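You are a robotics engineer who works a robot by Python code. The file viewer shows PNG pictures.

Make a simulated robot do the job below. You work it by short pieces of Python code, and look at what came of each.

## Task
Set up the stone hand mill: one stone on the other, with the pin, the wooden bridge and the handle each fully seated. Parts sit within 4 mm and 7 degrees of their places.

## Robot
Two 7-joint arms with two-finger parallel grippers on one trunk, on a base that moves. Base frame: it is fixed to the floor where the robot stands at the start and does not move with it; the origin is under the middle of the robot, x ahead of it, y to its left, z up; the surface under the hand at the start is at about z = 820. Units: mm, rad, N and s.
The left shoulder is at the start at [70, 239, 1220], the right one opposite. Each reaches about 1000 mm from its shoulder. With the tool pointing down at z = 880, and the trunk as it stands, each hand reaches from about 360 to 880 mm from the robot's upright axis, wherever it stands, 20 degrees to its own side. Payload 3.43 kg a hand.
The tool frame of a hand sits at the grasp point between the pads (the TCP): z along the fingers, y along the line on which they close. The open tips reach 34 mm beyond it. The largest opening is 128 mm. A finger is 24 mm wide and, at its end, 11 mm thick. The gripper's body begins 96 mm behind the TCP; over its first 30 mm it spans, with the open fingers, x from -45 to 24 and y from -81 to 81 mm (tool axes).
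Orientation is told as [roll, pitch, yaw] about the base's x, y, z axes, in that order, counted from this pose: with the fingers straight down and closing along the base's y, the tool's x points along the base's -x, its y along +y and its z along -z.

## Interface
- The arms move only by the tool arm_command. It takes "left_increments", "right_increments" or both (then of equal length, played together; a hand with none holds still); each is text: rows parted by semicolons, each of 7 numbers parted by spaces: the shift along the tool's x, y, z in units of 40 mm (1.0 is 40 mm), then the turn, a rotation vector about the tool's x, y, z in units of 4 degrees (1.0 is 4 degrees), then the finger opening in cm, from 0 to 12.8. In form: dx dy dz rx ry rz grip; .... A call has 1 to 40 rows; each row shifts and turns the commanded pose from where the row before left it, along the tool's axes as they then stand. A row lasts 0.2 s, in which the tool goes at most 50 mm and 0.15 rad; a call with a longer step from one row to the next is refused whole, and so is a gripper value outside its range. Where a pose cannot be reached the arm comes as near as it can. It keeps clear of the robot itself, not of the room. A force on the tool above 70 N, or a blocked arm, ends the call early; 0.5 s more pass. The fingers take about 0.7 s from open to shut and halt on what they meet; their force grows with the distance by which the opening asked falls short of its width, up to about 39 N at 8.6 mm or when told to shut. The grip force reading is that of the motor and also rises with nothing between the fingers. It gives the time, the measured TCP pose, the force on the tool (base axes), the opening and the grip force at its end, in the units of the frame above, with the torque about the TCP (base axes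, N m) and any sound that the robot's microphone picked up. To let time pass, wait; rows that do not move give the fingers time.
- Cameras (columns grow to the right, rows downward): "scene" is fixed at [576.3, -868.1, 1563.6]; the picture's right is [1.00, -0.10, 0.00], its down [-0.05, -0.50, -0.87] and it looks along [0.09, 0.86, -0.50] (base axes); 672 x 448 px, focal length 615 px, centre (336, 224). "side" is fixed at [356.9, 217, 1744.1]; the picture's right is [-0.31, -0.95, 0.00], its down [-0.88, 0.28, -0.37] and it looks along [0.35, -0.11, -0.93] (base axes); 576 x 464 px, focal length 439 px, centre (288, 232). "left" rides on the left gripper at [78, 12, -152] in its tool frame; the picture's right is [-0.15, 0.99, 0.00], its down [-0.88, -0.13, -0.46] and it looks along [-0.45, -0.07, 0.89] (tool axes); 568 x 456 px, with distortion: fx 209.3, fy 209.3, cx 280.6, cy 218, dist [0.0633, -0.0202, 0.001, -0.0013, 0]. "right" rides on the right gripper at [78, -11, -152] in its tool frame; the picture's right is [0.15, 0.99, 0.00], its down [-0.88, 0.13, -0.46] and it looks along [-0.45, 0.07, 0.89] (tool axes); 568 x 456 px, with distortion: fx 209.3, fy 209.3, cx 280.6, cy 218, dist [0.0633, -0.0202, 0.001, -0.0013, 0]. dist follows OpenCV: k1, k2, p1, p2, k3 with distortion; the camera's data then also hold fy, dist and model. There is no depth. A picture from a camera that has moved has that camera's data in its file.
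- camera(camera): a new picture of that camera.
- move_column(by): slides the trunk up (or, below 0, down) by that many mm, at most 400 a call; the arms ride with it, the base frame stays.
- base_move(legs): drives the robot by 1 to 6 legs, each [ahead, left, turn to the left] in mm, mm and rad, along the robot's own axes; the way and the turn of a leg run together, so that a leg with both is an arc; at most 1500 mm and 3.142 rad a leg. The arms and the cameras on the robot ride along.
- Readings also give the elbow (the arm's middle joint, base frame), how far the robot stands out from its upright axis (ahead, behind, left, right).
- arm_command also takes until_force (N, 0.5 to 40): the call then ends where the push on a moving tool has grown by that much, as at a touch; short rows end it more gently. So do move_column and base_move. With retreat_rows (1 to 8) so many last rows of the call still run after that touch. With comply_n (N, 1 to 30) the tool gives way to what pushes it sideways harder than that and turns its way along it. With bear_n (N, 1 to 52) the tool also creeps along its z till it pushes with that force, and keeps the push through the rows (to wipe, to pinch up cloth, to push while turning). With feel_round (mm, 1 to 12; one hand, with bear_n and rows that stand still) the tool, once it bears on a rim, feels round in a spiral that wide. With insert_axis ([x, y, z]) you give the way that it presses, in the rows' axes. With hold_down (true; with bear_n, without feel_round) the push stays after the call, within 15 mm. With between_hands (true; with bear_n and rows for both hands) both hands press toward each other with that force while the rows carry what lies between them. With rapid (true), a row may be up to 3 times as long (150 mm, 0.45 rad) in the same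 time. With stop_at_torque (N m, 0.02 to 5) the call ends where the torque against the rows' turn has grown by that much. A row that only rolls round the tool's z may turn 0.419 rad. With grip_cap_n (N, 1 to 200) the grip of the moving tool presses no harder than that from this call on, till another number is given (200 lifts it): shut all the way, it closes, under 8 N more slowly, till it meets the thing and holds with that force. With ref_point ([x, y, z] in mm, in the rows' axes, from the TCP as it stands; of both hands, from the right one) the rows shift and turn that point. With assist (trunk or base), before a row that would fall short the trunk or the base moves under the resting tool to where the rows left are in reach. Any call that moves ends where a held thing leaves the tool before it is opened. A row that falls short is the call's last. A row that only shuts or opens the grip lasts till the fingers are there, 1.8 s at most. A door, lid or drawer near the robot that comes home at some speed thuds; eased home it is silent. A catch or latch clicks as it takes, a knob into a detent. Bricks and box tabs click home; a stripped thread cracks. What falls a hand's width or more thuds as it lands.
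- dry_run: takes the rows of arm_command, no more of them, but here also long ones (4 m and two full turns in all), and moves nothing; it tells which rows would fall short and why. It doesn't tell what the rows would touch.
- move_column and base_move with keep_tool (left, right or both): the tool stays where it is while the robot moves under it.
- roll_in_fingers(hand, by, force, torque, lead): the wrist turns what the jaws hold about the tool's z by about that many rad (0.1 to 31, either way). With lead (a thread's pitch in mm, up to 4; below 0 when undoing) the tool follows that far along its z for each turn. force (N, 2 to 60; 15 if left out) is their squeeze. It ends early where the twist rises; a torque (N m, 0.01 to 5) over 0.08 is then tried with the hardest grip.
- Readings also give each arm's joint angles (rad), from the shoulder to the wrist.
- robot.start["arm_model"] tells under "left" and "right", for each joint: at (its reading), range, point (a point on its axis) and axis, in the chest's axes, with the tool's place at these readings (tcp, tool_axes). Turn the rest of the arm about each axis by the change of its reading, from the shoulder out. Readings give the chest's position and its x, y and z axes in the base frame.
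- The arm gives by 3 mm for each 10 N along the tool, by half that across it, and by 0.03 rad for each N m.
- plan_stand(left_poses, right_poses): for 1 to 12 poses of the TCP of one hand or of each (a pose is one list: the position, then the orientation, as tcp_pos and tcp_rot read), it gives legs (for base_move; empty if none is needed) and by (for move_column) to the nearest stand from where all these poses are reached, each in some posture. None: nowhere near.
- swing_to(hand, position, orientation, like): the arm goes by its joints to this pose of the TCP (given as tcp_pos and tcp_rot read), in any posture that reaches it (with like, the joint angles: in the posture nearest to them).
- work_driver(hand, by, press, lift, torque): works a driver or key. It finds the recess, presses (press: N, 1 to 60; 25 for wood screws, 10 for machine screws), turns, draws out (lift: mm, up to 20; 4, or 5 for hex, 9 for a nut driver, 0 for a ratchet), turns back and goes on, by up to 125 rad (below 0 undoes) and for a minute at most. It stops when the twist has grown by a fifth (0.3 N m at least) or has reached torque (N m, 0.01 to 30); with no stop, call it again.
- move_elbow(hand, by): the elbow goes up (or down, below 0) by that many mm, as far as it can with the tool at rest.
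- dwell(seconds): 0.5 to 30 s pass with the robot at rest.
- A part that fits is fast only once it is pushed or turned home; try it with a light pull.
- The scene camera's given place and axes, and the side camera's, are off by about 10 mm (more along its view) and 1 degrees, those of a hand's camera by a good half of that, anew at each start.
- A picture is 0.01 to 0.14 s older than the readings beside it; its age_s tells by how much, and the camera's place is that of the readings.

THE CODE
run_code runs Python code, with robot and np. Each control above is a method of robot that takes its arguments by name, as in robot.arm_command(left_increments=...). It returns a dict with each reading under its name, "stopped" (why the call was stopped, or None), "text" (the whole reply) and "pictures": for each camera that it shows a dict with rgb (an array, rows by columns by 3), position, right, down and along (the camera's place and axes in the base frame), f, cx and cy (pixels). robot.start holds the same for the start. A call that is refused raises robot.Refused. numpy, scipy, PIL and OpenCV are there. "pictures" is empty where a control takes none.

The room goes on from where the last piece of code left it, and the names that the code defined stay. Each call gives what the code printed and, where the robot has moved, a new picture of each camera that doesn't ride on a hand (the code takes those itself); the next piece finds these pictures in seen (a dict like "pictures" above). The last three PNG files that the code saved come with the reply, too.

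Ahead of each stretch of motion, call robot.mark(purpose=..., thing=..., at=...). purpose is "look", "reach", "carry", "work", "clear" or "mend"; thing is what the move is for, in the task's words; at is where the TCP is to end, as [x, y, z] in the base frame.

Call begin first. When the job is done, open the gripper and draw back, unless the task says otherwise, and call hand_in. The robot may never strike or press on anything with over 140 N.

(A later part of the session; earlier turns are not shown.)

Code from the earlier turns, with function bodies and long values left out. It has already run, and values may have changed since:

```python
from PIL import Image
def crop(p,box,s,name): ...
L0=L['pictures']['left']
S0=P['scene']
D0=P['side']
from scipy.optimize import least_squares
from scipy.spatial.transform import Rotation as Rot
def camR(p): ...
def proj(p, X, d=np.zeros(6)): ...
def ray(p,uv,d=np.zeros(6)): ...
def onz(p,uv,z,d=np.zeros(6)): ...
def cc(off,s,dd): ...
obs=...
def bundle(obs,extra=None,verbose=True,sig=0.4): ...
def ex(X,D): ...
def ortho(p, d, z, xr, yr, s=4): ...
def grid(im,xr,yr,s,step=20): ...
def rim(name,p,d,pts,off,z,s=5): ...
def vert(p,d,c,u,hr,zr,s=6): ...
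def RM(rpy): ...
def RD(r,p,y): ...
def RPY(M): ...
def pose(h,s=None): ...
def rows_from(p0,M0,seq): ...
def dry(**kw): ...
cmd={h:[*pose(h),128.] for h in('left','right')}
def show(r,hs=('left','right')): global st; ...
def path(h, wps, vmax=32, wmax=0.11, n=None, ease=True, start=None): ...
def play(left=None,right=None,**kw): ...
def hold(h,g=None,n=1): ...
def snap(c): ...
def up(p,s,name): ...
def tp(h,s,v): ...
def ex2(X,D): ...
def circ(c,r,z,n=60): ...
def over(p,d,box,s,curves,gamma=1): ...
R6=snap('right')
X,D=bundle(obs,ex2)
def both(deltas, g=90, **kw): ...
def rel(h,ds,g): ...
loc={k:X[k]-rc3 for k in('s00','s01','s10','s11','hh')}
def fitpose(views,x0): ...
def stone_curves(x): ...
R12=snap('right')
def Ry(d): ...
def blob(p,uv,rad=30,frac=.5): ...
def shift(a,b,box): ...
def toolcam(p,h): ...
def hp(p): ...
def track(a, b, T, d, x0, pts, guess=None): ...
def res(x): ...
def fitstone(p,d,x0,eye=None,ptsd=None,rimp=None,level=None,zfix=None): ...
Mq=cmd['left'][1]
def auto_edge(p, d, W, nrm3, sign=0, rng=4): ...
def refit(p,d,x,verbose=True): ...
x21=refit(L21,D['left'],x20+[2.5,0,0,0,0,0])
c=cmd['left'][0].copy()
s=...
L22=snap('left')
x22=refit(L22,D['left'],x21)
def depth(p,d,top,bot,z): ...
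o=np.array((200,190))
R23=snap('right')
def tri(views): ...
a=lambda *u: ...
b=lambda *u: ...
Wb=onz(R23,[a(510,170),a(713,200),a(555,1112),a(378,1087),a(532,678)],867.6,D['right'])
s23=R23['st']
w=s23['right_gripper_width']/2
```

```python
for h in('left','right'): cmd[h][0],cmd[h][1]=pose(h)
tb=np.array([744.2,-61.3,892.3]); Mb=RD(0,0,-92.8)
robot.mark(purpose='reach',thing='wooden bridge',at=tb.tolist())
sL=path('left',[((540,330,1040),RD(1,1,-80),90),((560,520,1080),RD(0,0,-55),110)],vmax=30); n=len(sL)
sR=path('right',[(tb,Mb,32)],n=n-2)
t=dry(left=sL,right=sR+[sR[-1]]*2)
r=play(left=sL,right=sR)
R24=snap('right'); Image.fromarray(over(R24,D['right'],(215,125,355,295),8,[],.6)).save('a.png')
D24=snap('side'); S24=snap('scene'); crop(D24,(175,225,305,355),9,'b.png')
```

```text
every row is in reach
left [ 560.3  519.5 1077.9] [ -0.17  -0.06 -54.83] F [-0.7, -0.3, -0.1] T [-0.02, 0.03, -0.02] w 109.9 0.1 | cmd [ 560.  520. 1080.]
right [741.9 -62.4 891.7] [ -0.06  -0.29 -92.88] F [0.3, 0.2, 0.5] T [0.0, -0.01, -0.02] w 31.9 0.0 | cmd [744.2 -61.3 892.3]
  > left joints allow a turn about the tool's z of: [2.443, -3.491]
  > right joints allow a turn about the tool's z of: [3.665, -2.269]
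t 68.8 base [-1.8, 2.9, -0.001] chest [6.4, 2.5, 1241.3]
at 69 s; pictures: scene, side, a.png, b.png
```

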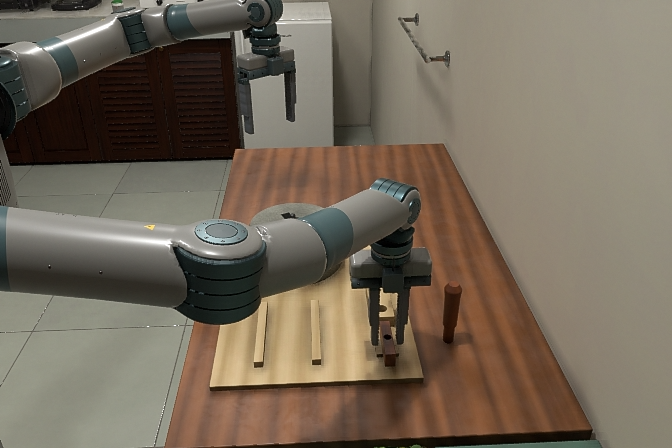

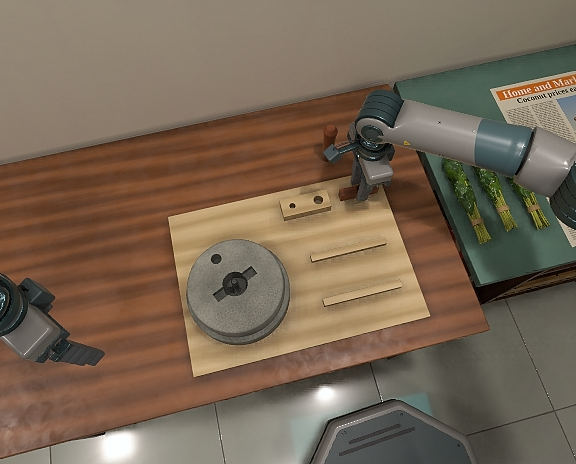

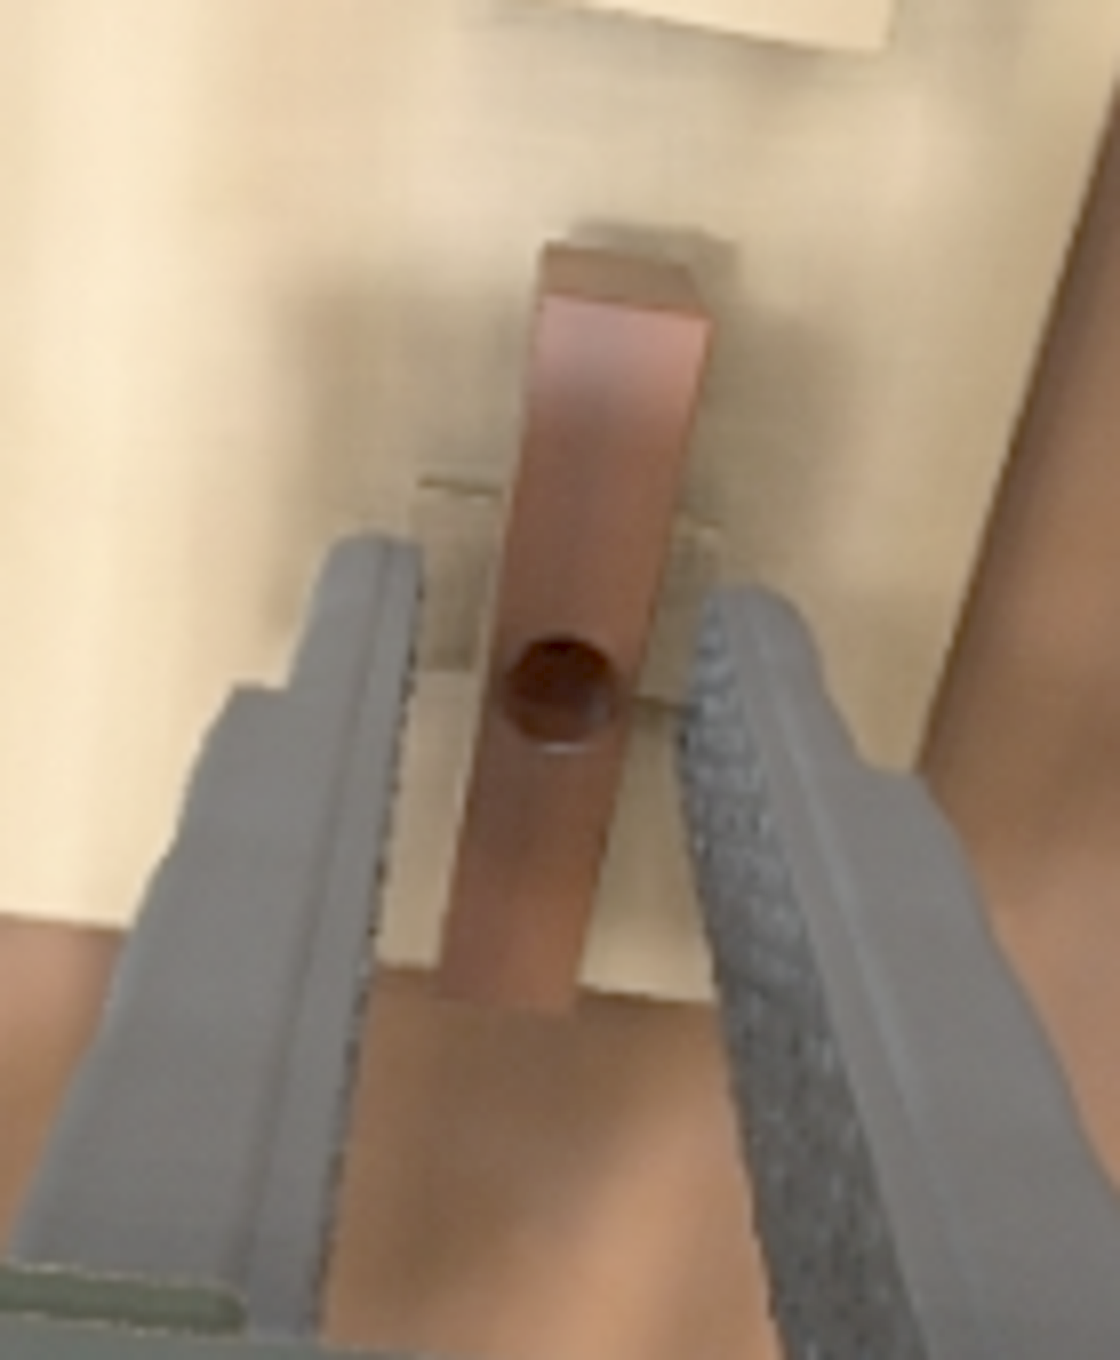

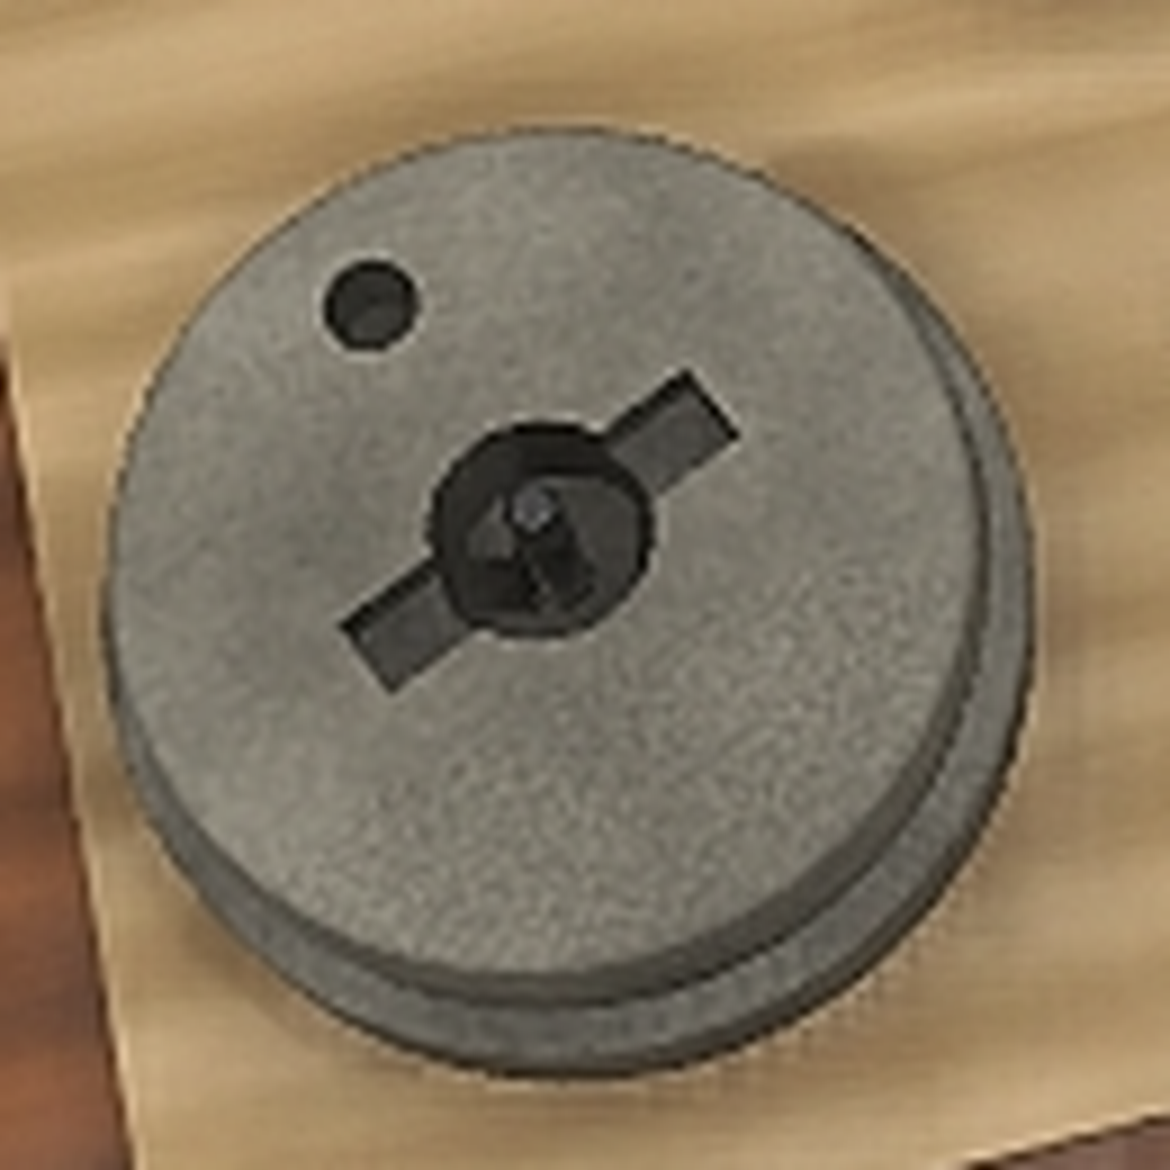

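```python
a=lambda *u:np.array((215,125))+np.array(u)/8
T24=toolcam(R24,'right')
def fitbridge(T,uvs,L=87.6,Wd=17.5):
    m={'n0':(L/2,-Wd/2,0),'n1':(L/2,Wd/2,0),'f0':(-L/2,-Wd/2,0),'f1':(-L/2,Wd/2,0),'h':(0,0,0)}
    ks=list(uvs)
    f=lambda x:(proj(T,Rot.from_rotvec([0,x[3],x[4]]).apply(np.array([m[k] for k in ks],float))+x[:3],D['right'])-np.array([uvs[k] for k in ks])).ravel()
    s=least_squares(lambda x:np.r_[f(x),x[3]*20],[0,0,25,0,0]); print('bridge in tool',s.x[:3],np.degrees(s.x[3:]),s.fun.round(1)); return s.x
xb=fitbridge(T24,dict(n0=a(537,295),n1=a(714,318),f0=a(436,998),f1=a(575,1012),h=a(560,691)))
print(onz(R24,[a(560,691)],867.6,D['right']), onz(T24,[a(424,543),a(708,592)],34,D['right']))
rim('eye side',D24,D['side'],[(425,535),(540,421),(656,525),(535,637)],(175,225),925,9)
print(onz(D24,np.array((175,225))+np.array([(531,509)])/9,945.7,D['side']),onz(D24,np.array((175,225))+np.array([(338,627),(393,696),(690,367),(743,435),(370,305)])/9,925,D['side']))
print(onz(D0,obs[1][2]['bed'],881.9,D['side']))
```

```text
bridge in tool [ 0.11  2.74 25.26] [ 0.7  -0.41] [ 0.4 -0.2 -0.4  0.   0.1 -0.1  0.   0.2 -0.1  0.2  0.2]
[[744.55 -61.83 867.6 ]] [[ 12.39 -14.72  34.  ]
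 [ 11.35  18.54  34.  ]]
eye side [597.3 257.8  24.2] [ 0.5 -0.5  0.5 -0.5]
[[595.62 257.66 945.7 ]] [[589.18 304.28 925.  ]
 [571.33 296.69 925.  ]
 [622.29 217.82 925.  ]
 [604.13 210.98 925.  ]
 [656.87 280.81 925.  ]]
[[597.16 257.33 881.9 ]]
at 69 s; pictures: none, as the robot has not moved
```

```python
c=cmd['right'][0].copy()
r=play(right=[(c+[.6,0,0],Mb,0)]*2)
robot.mark(purpose='carry',thing='wooden bridge',at=[597,257,962])
Ms=RD(0,0,-69.4)
r=play(right=path('right',[(c+[0,3,35],Mb,0),((715,30,1000),RD(0,0,-87),0),((645,160,1012),RD(0,0,-76),0),((597,257.5,1008),Ms,0)],vmax=28))
R25=snap('right'); Image.fromarray(over(R25,D['right'],(205,105,365,275),8,[],.6)).save('a.png')
S25=snap('scene'); crop(S25,(245,150,345,260),10,'b.png'); up(R25,2,'c.png')
```

```text
right [745.  -62.3 891.9] [ -0.11   0.17 -92.99] F [-0.3, -0.3, 0.3] T [0.01, -0.02, -0.02] w 17.1 38.9 | cmd [744.8 -61.3 892.3]
  > right joints allow a turn about the tool's z of: [3.665, -2.269]
t 69.6 base [-1.8, 2.9, -0.001] chest [6.3, 2.5, 1241.3]
right [ 596.2  254.4 1007.4] [  0.     0.23 -69.44] F [0.3, 0.7, -0.1] T [-0.02, 0.0, -0.03] w 17.1 39.0 | cmd [ 597.   257.5 1008. ]
  > right joints allow a turn about the tool's z of: [3.665, -2.269]
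t 73.5 base [-1.8, 2.9, -0.001] chest [5.2, 3.3, 1232.1]
at 74 s; pictures: scene, side, a.png, b.png, c.png
```

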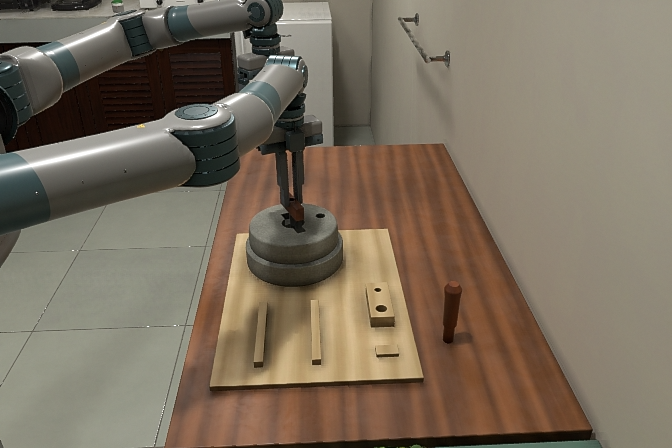

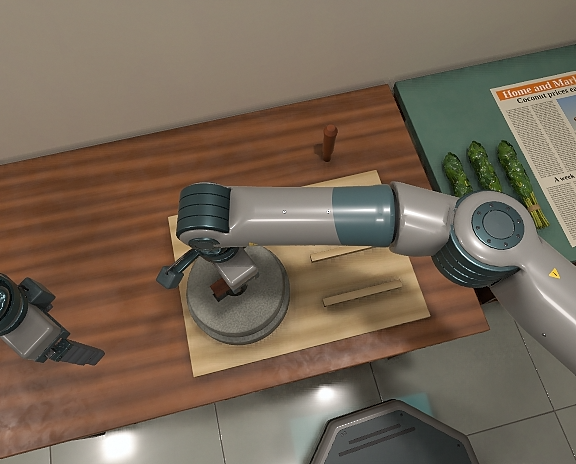

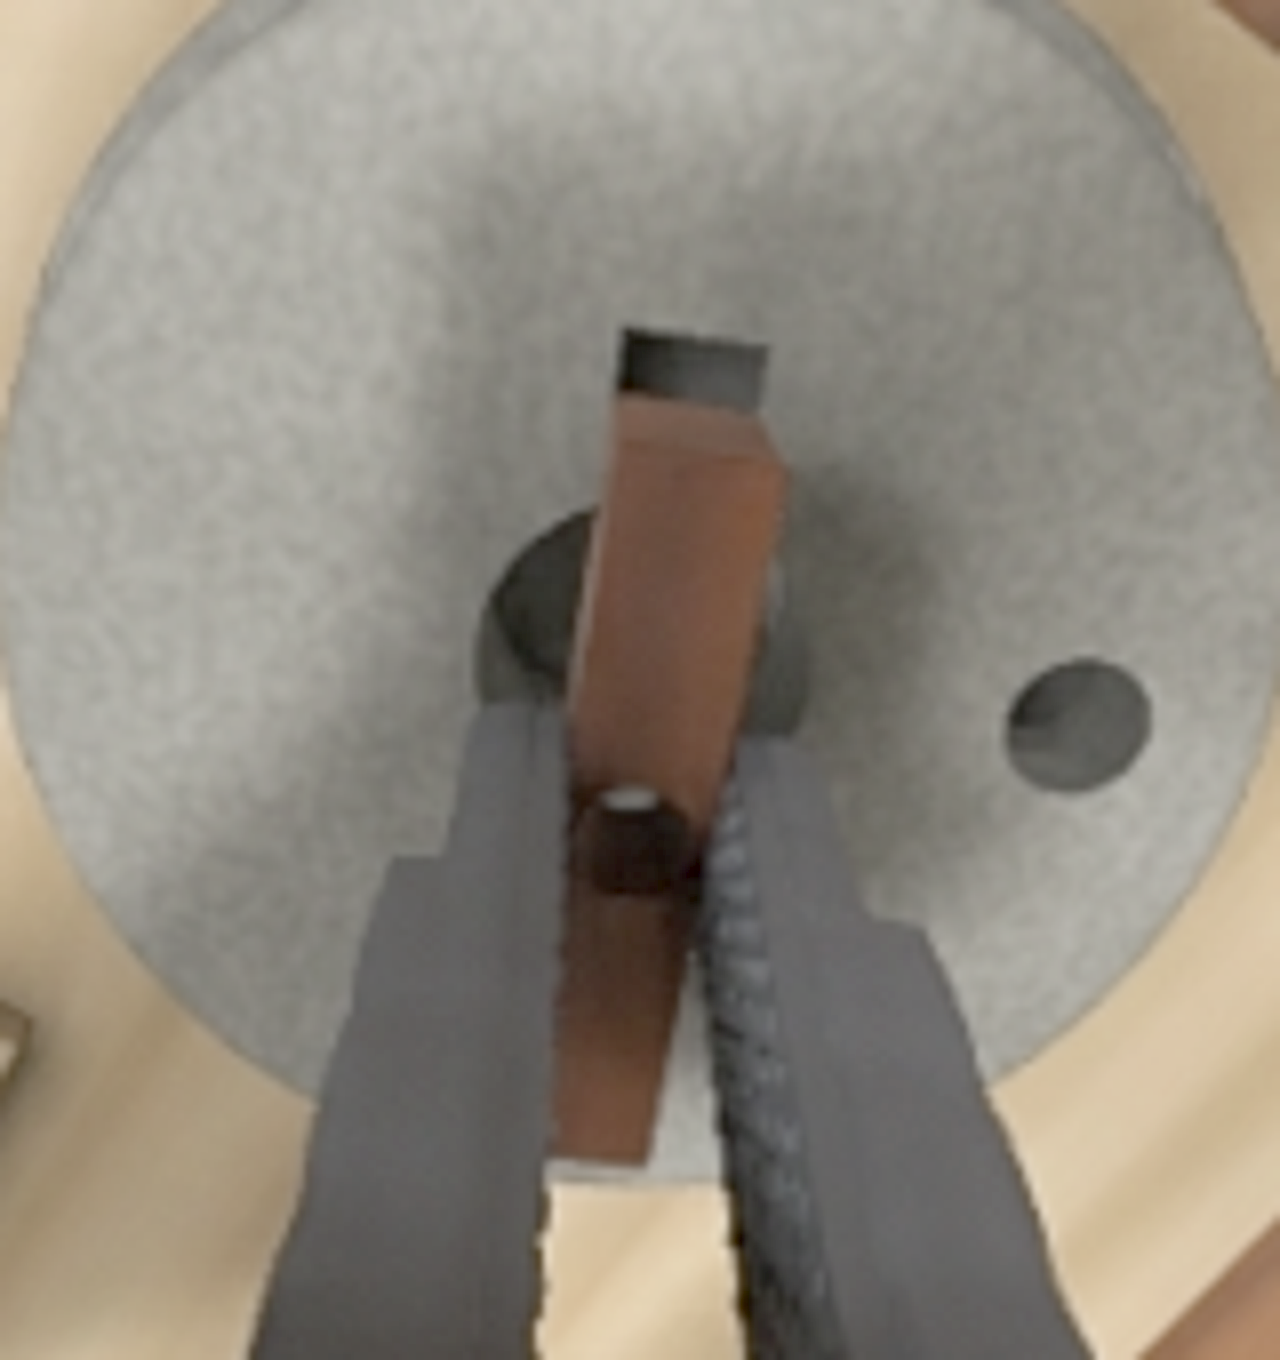

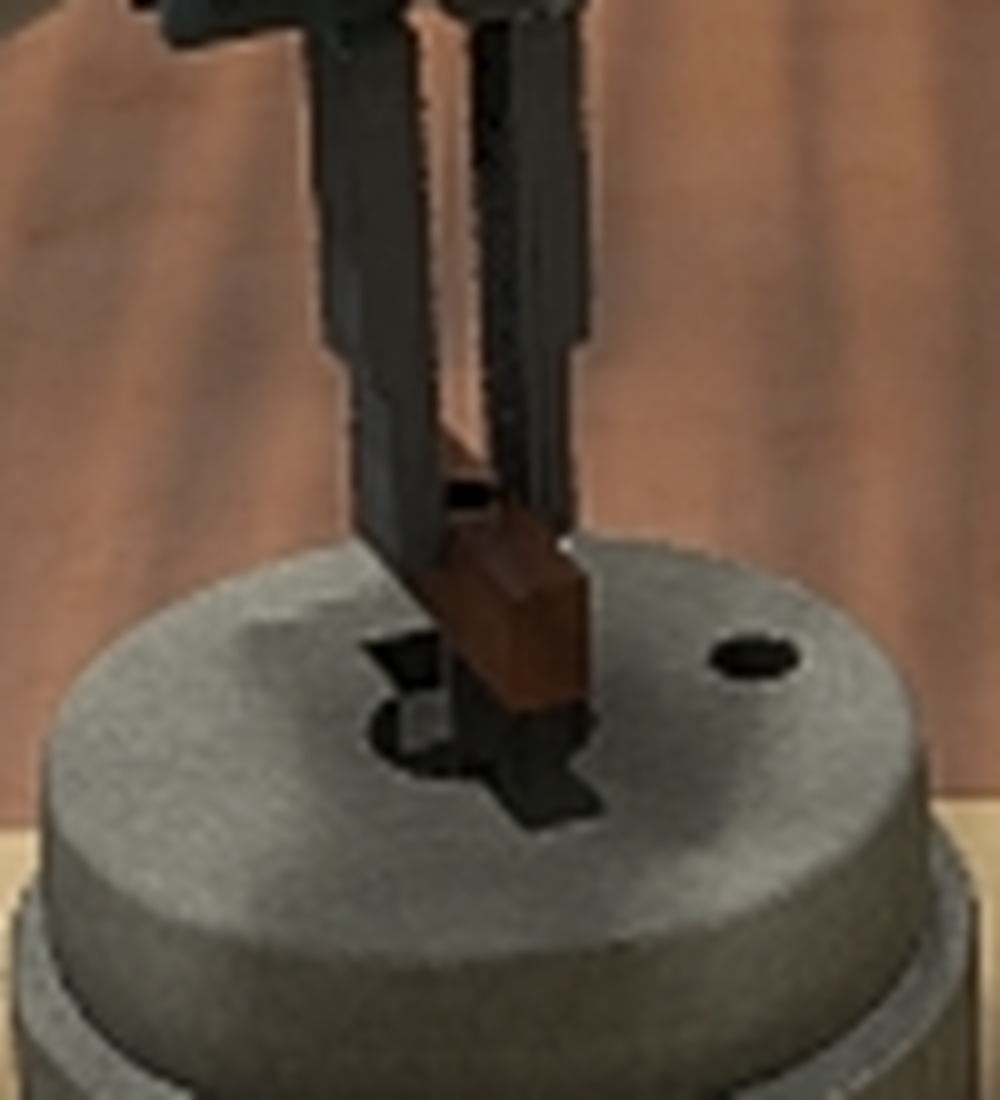

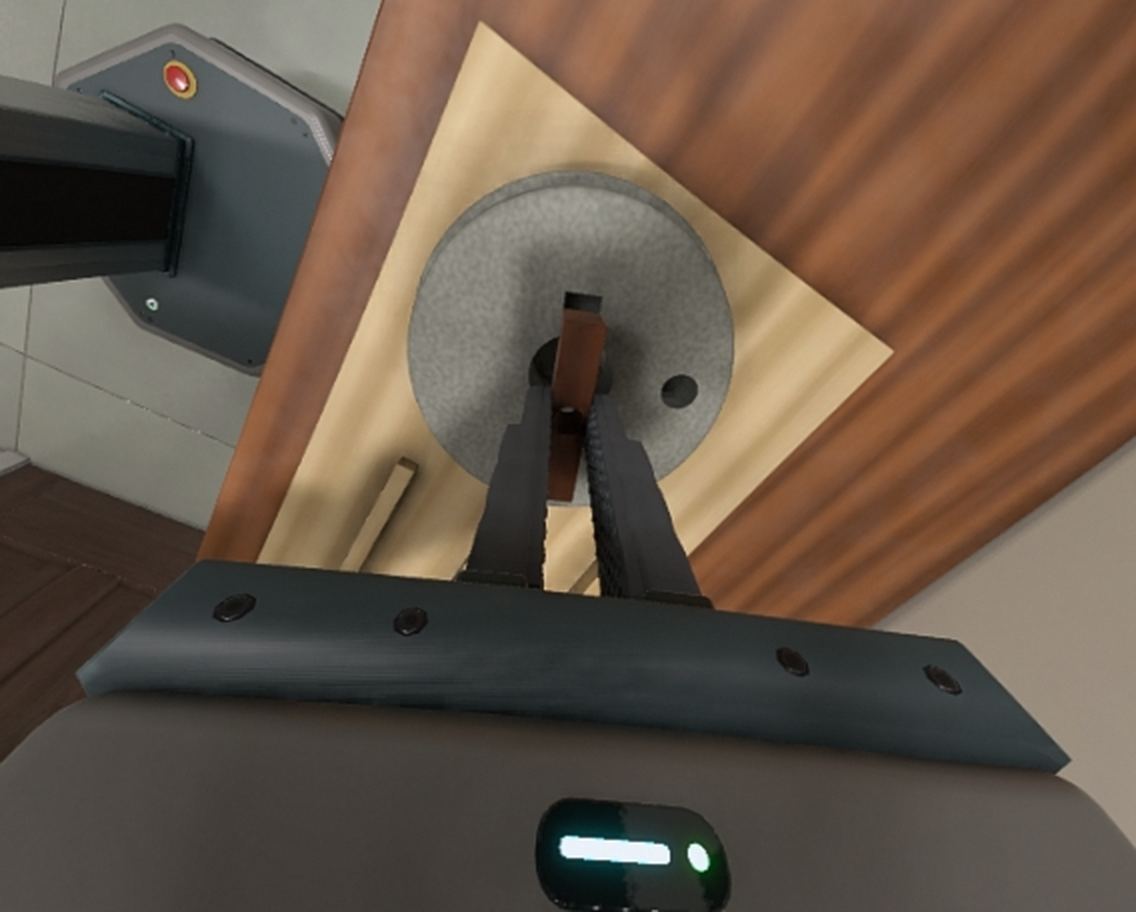

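```python
a=lambda *u:np.array((205,105))+np.array(u)/8
T25=toolcam(R25,'right')
xb=fitbridge(T25,dict(n0=a(611,444),n1=a(790,465),f1=a(648,1165),h=a(634,843)),Wd=17.8)
def rimfit(p,d,x,angs,eyeangs,pd):
    T=lambda W,x:Rot.from_rotvec(x[3:]).apply(W)+x[:3]
    for it in range(2):
        aa=np.radians(angs); n=np.c_[np.cos(aa),np.sin(aa),0*aa]
        rimp=auto_edge(p,d,T(n*92+[0,0,-1.5],x),n,rng=3)
        aa=np.radians(np.arange(0,360,20)); n=np.c_[np.cos(aa),np.sin(aa),0*aa]
        hh=auto_edge(p,d,T(n*10.4+loc['hh'],x),n,sign=1,rng=4)
        aa=np.radians(eyeangs); n=np.c_[np.cos(aa),np.sin(aa),0*aa]
        ey=auto_edge(p,d,T(n*24.1,x),n,sign=1,rng=4)
        def res(y):
            xx=np.r_[y[:3],0,0,y[3]]; out=[]
            out+=list(np.linalg.norm(onz(p,ey,y[2],d)[:,:2]-y[:2],axis=1)-24.1)
            out+=list(.6*(np.linalg.norm(onz(p,hh,y[2],d)[:,:2]-T(loc['hh'],xx)[:2],axis=1)-10.4))
            out+=list(.5*(np.linalg.norm(onz(p,rimp,y[2]-1.5,d)[:,:2]-y[:2],axis=1)-92.1))
            for k,uv in pd.items(): out+=list(1.5*(proj(p,T(loc[k],xx),d)[0]-uv))
            return out
        s=least_squares(res,np.r_[x[:3],x[5]],loss='cauchy',f_scale=.5); x=np.r_[s.x[:3],0,0,s.x[3]]
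    print('stone',x[:3],np.degrees(x[5]).round(1),'med res',np.median(np.abs(s.fun)).round(2)); return x
x25=rimfit(R25,D['right'],np.r_[597,257.5,925,0,0,-.028],np.r_[-30:40:10,190:250:10],[150,165,180,195,210,10,25,40],dict(s01=a(621,326),s11=a(770,345)))
p,M=pose('right'); print('stone in tool',M.T@(x25[:3]-p))
slotdir=Rot.from_rotvec(x25[3:]).apply(loc['s01']+loc['s11']-loc['s00']-loc['s10']); print('slot yaw',np.degrees(np.arctan2(-slotdir[0],slotdir[1])))
Mbr=M@Rot.from_rotvec([0,xb[3],xb[4]]).as_matrix(); print('bridge yaw',np.degrees(np.arctan2(-Mbr[0,0],Mbr[1,0])),'axis',Mbr[:,2]); print('hole bottom',p+M@xb[:3]+Mbr[:,2]*27)
Image.fromarray(over(R25,D['right'],(195,75,375,275),7,[stone_curves(x25)[i] for i in(0,3,4,5)],.6)).save('a.png')
Image.fromarray(over(S25,D['scene'],(275,190,320,240),22,[circ(X['bed'],5.8,945.7),circ(X['bed'],5.8,915),circ(p+M@xb[:3]+Mbr[:,2]*27,6.8,(p+M@xb[:3]+Mbr[:,2]*27)[2]),circ(p+M@xb[:3],6.8,(p+M@xb[:3])[2])],.5)).save('b.png')
```

```text
bridge in tool [ 0.56  0.34 24.58] [ 0.69 -0.21] [ 0.3 -0.4 -0.4  0.3  0.1  0.1 -0.1  0.   0.2]
stone [597.73 257.9  926.17] -1.2 med res 0.12
stone in tool [ 2.41  2.67 81.24]
slot yaw 20.717850843335853
bridge yaw 20.7659055050866 axis [-0.01  0.01 -1.  ]
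hole bottom [596.14 255.54 955.83]
at 74 s; pictures: a.png, b.png
```

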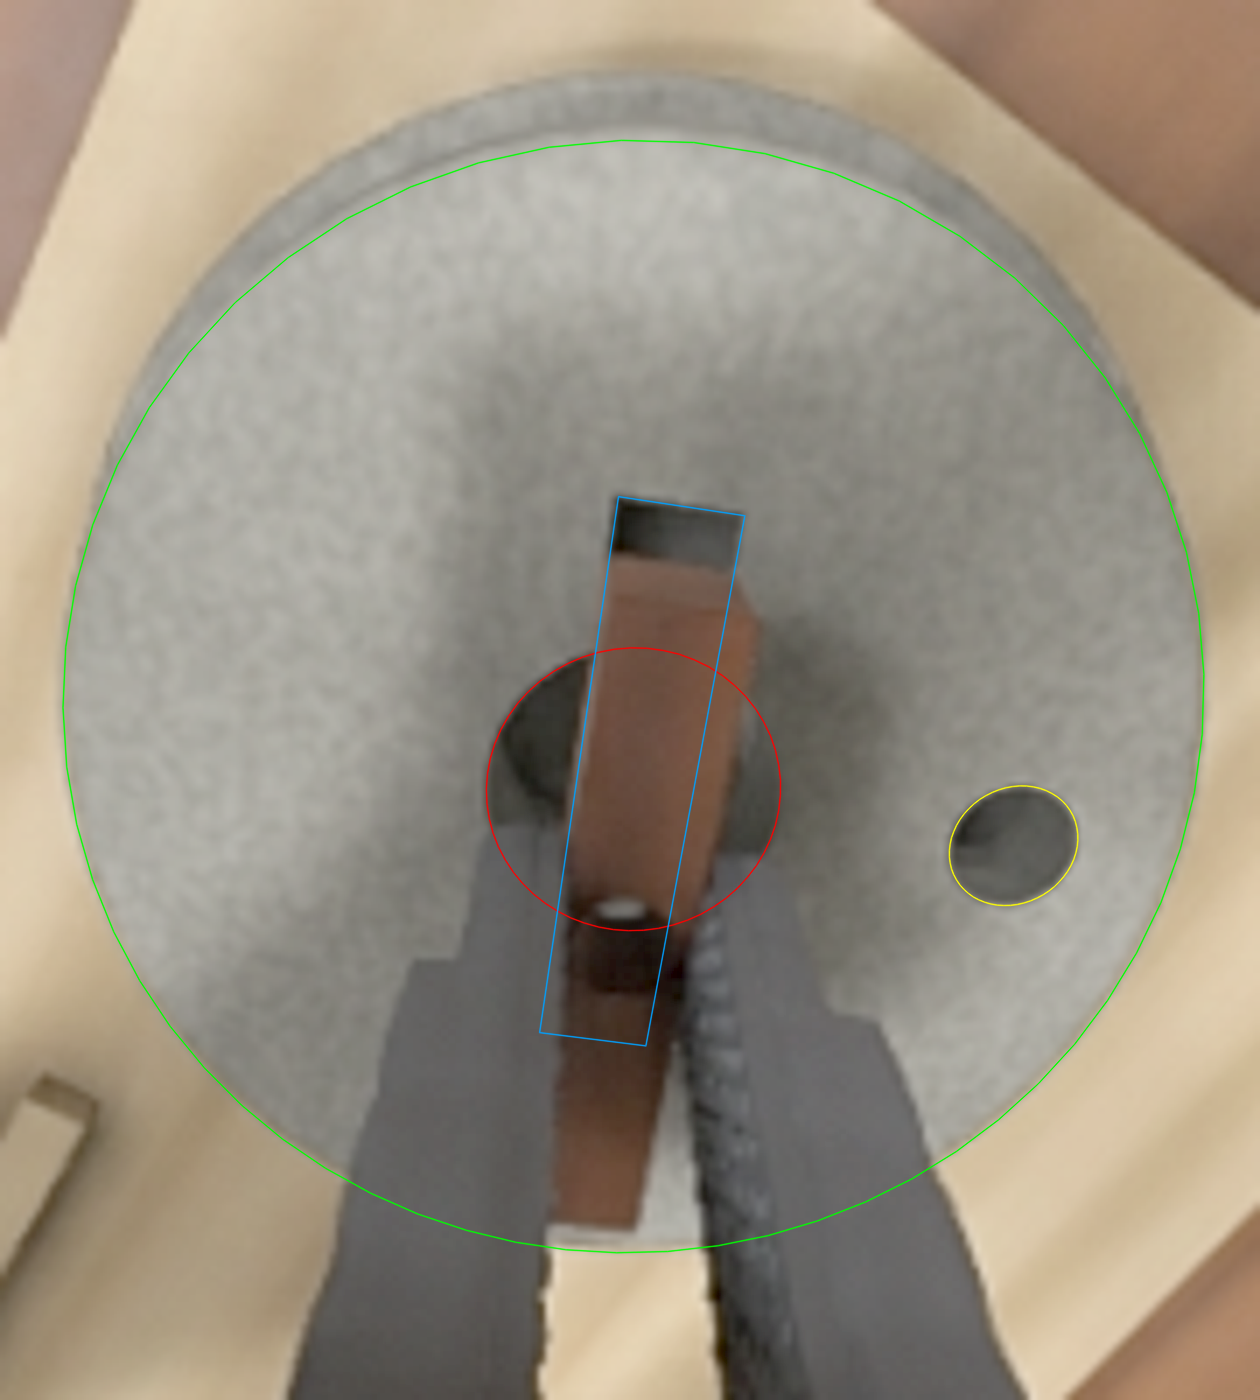

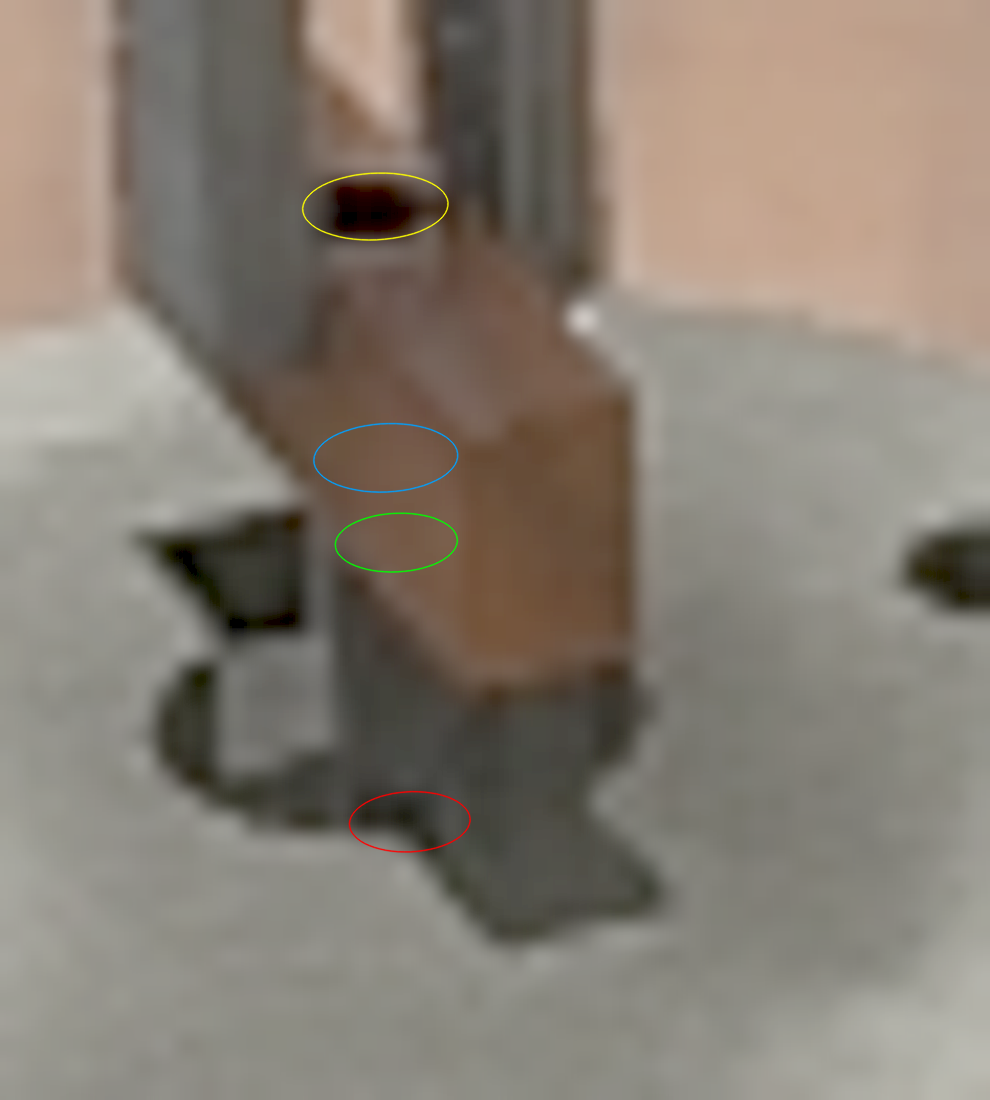

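```python
def stone_now(p,x):
    return rimfit(p,D['right'],x,np.r_[-30:40:10,190:250:10],[150,165,180,10,25,40],{})
c=cmd['right'][0]+[.8,2.2,-7]
r=play(right=path('right',[(c,Ms,0)],n=2))
R26=snap('right'); x26=stone_now(R26,x25); p,M=pose('right'); print('stone in tool',M.T@(x26[:3]-p), 'err base',x26[:3]-(p+M@(xb[:3]+[.3,0,27])))
Image.fromarray(over(R26,D['right'],(195,75,375,275),6,[stone_curves(x26)[i] for i in(0,3,4,5)],.6)).save('a.png')
```

```text
right [ 597.8  259.3 1001.1] [  0.     0.29 -69.44] F [0.3, 0.1, -0.2] T [0.0, 0.0, 0.0] w 17.1 39.3 | cmd [ 597.8  259.7 1001. ]
  > right joints allow a turn about the tool's z of: [3.665, -2.269]
t 74.4 base [-1.8, 2.9, -0.001] chest [5.3, 3.4, 1232.1]
stone [598.31 257.52 924.22] -1.5 med res 0.11
stone in tool [-2.23 -0.14 76.87] err base [  0.59  -2.95 -25.3 ]
at 74 s; pictures: scene, side, a.png
```

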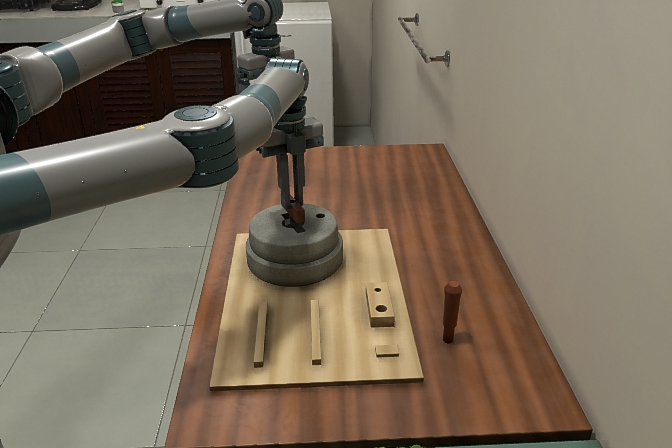

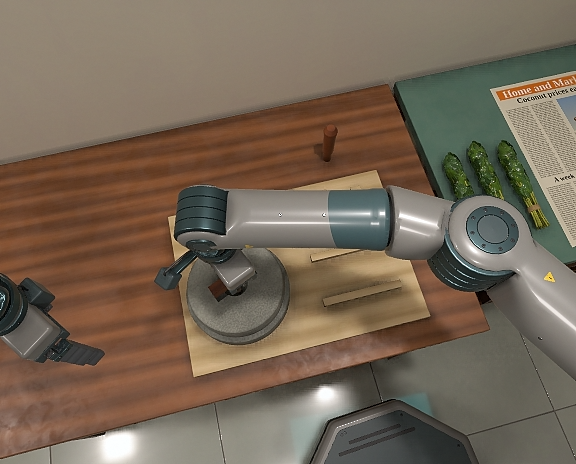

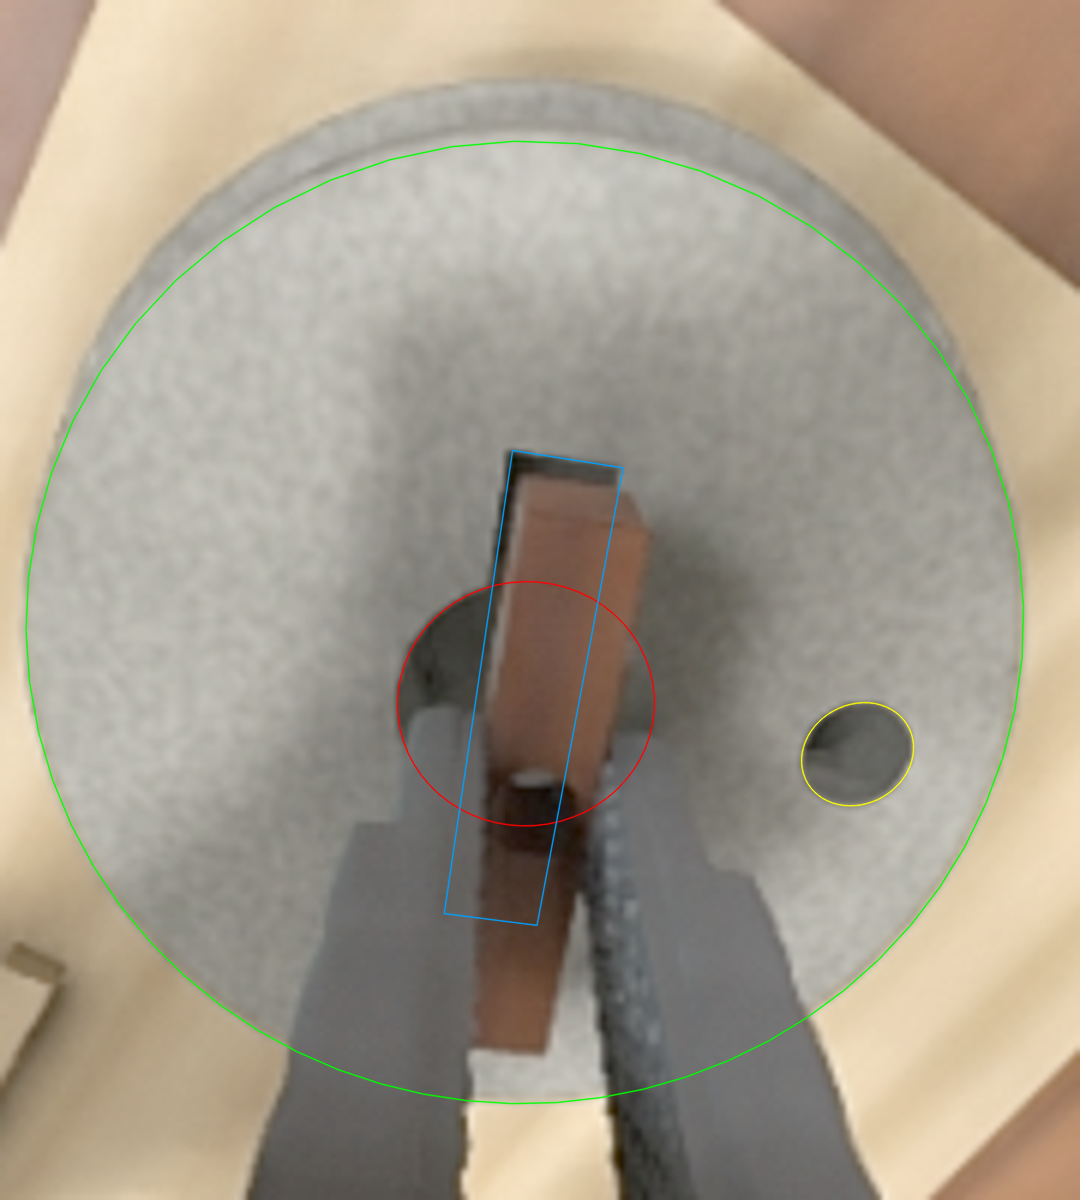

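```python
R27=snap('right'); print(shift(R26,R27,(320,170,360,220)))
c=cmd['right'][0]+[-.5,-2.3,0]
s=[(c+[0,0,-.5],Ms,0),(c+[0,0,-1.5],Ms,0),(c+[0,0,-3],Ms,0),(c+[0,0,-5],Ms,0),(c+[0,0,-8],Ms,0),(c+[.4,0,-12],Ms,0),(c+[.8,0,-16],Ms,0)]+[(c+[1,0,-z],Ms,0) for z in(20,23,26,30,34,38,42,46,50)]
r=play(right=s,until_force=6)
R28=snap('right'); Image.fromarray(over(R28,D['right'],(195,75,375,275),6,[],.6)).save('a.png'); S28=snap('scene'); crop(S28,(260,175,330,250),14,'b.png')
```

```text
[-0.  0.]
STOPPED: stopped in row 16 (right hand): the force on the tool changed by as much as was asked; the commanded pose now lies on the row's line, as far along as the tool got
right [597.7 256.9 963.3] [ -0.17   0.   -69.5 ] F [-1.3, -1.2, 1.8] T [-0.05, 0.02, 0.02] w 17.3 38.8 | cmd [597.7 256.9 963.3]
  > right joints allow a turn about the tool's z of: [3.665, -2.269]
  > stopped in row 16 (right hand): the force on the tool changed by as much as was asked; the commanded pose now lies on the row's line, as far along as the tool got
t 78.0 base [-1.8, 2.9, -0.001] chest [5.0, 3.2, 1232.0]
at 78 s; pictures: scene, side, a.png, b.png
```

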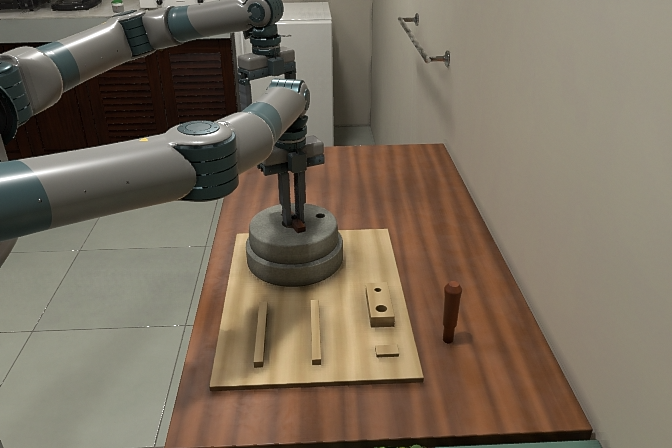

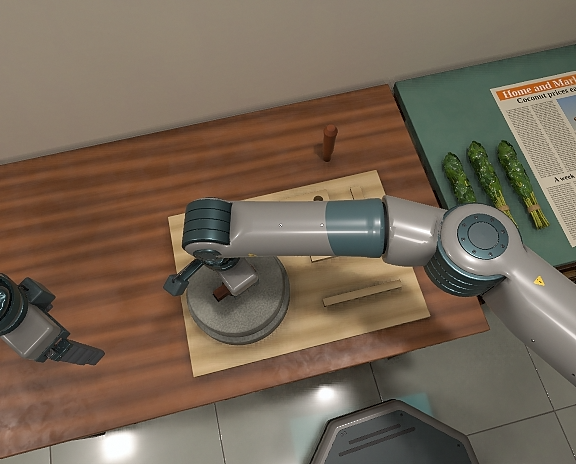

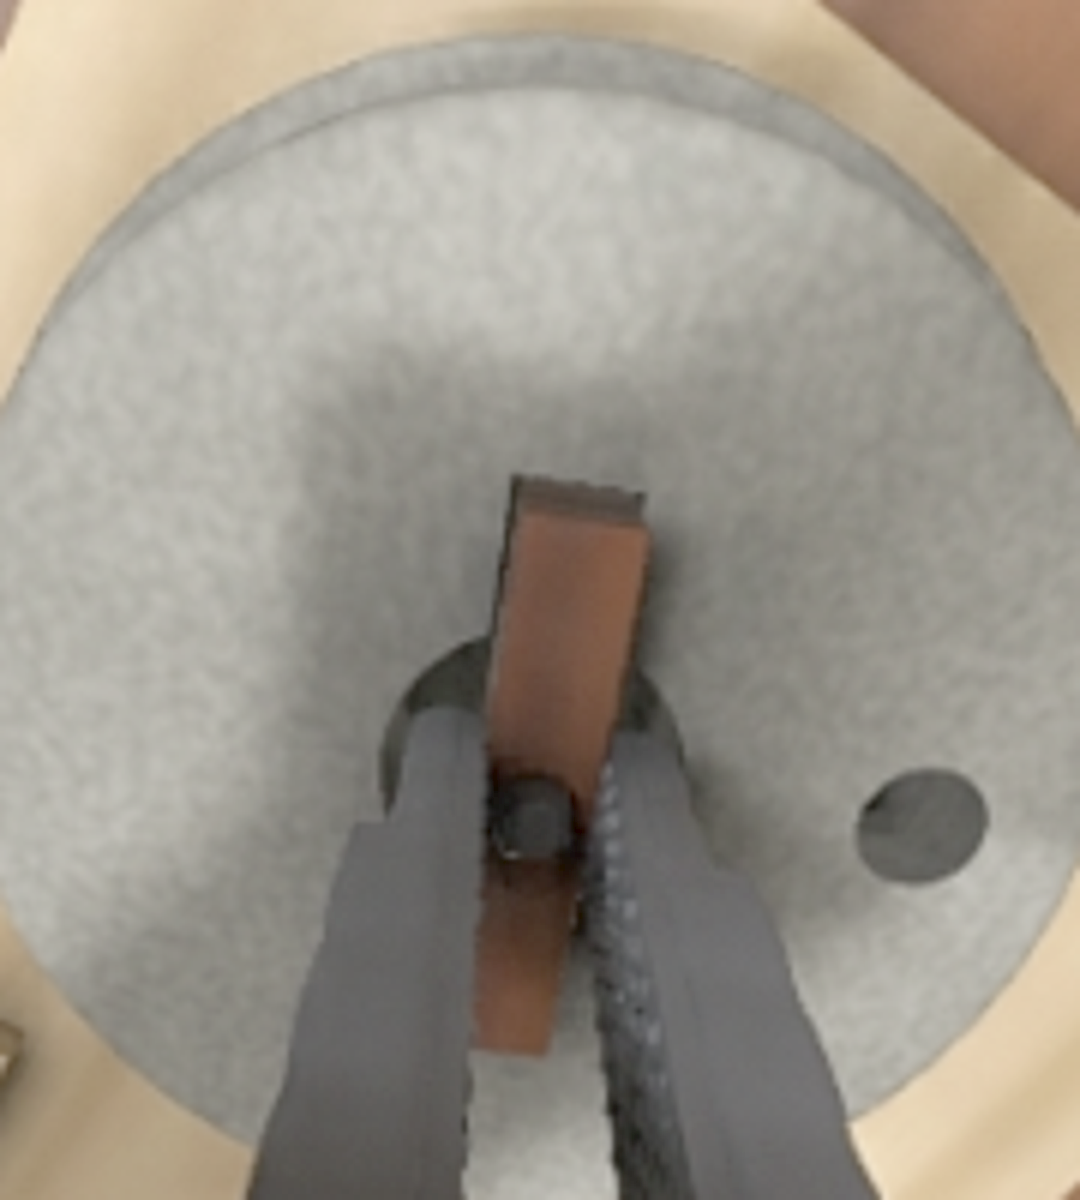

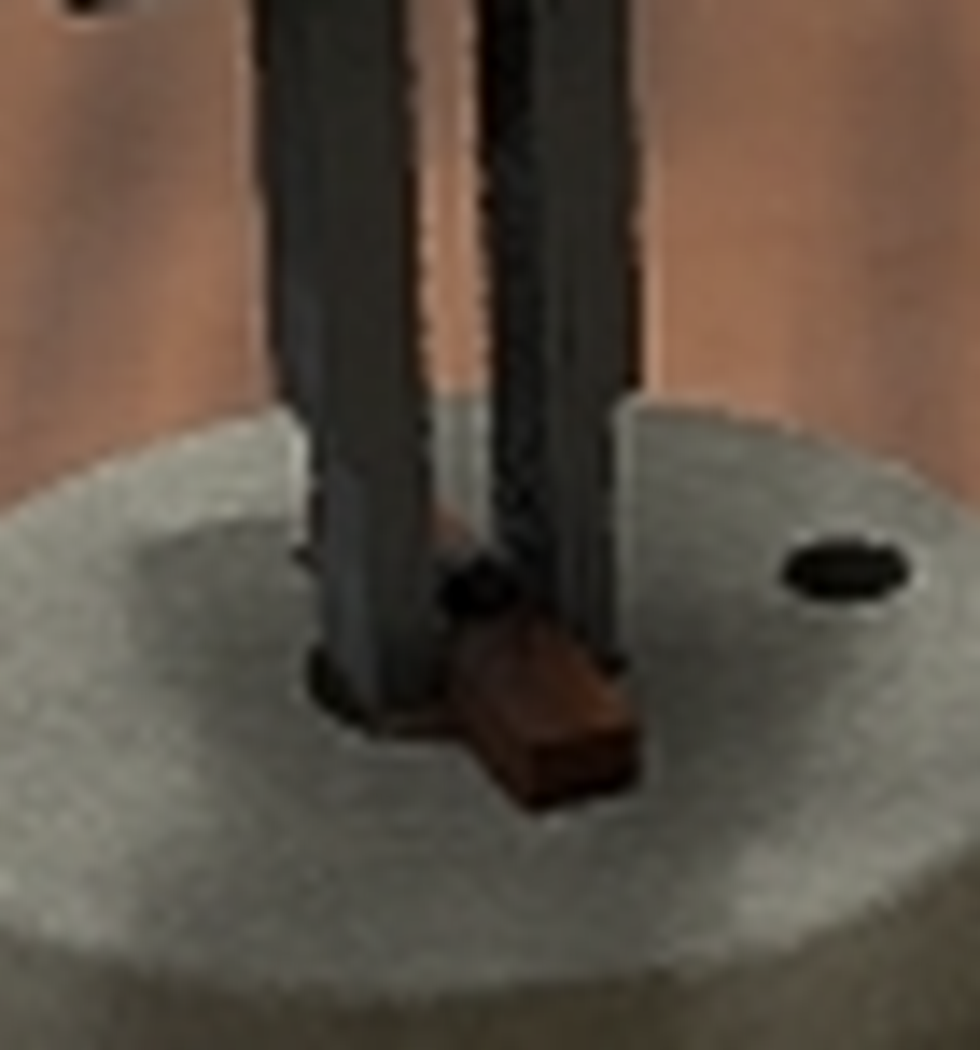

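```python
robot.mark(purpose='work',thing='wooden bridge',at=[597,257,962])
r=play(right=hold('right',0,5),bear_n=20)
R29=snap('right'); print(shift(R28,R29,(320,170,360,220)),shift(R28,R29,(275,155,310,175)))
# plan the handle grasp meanwhile
hb=X['hb']; ht=X['ht']; print(hb,ht)
W=onz(R12,np.array((220,130))+np.array([(1020,210)])/7,822,D['right']); print(W)
ims=[vert(S0,D['scene'],(863,-28),(1,0),(-25,25),(810,960),7)]
Image.fromarray(np.hstack(ims)).save('a.png')
```

```text
right [597.5 256.9 963.1] [  0.17  -0.06 -69.61] F [-1.4, -2.0, 21.8] T [-0.03, 0.0, -0.02] w 17.3 39.2 | cmd [597.5 256.9 963.1]
  > right joints allow a turn about the tool's z of: [3.665, -2.269]
t 79.2 base [-1.8, 2.9, -0.001] chest [3.3, 3.0, 1232.1]
[-0.06 -0.03] [-0.06  0.15]
[863.15 -27.98 822.55] [862.93 -27.77 946.42]
[[861.31 -31.88 822.  ]]
at 79 s; pictures: scene, side, a.png
```

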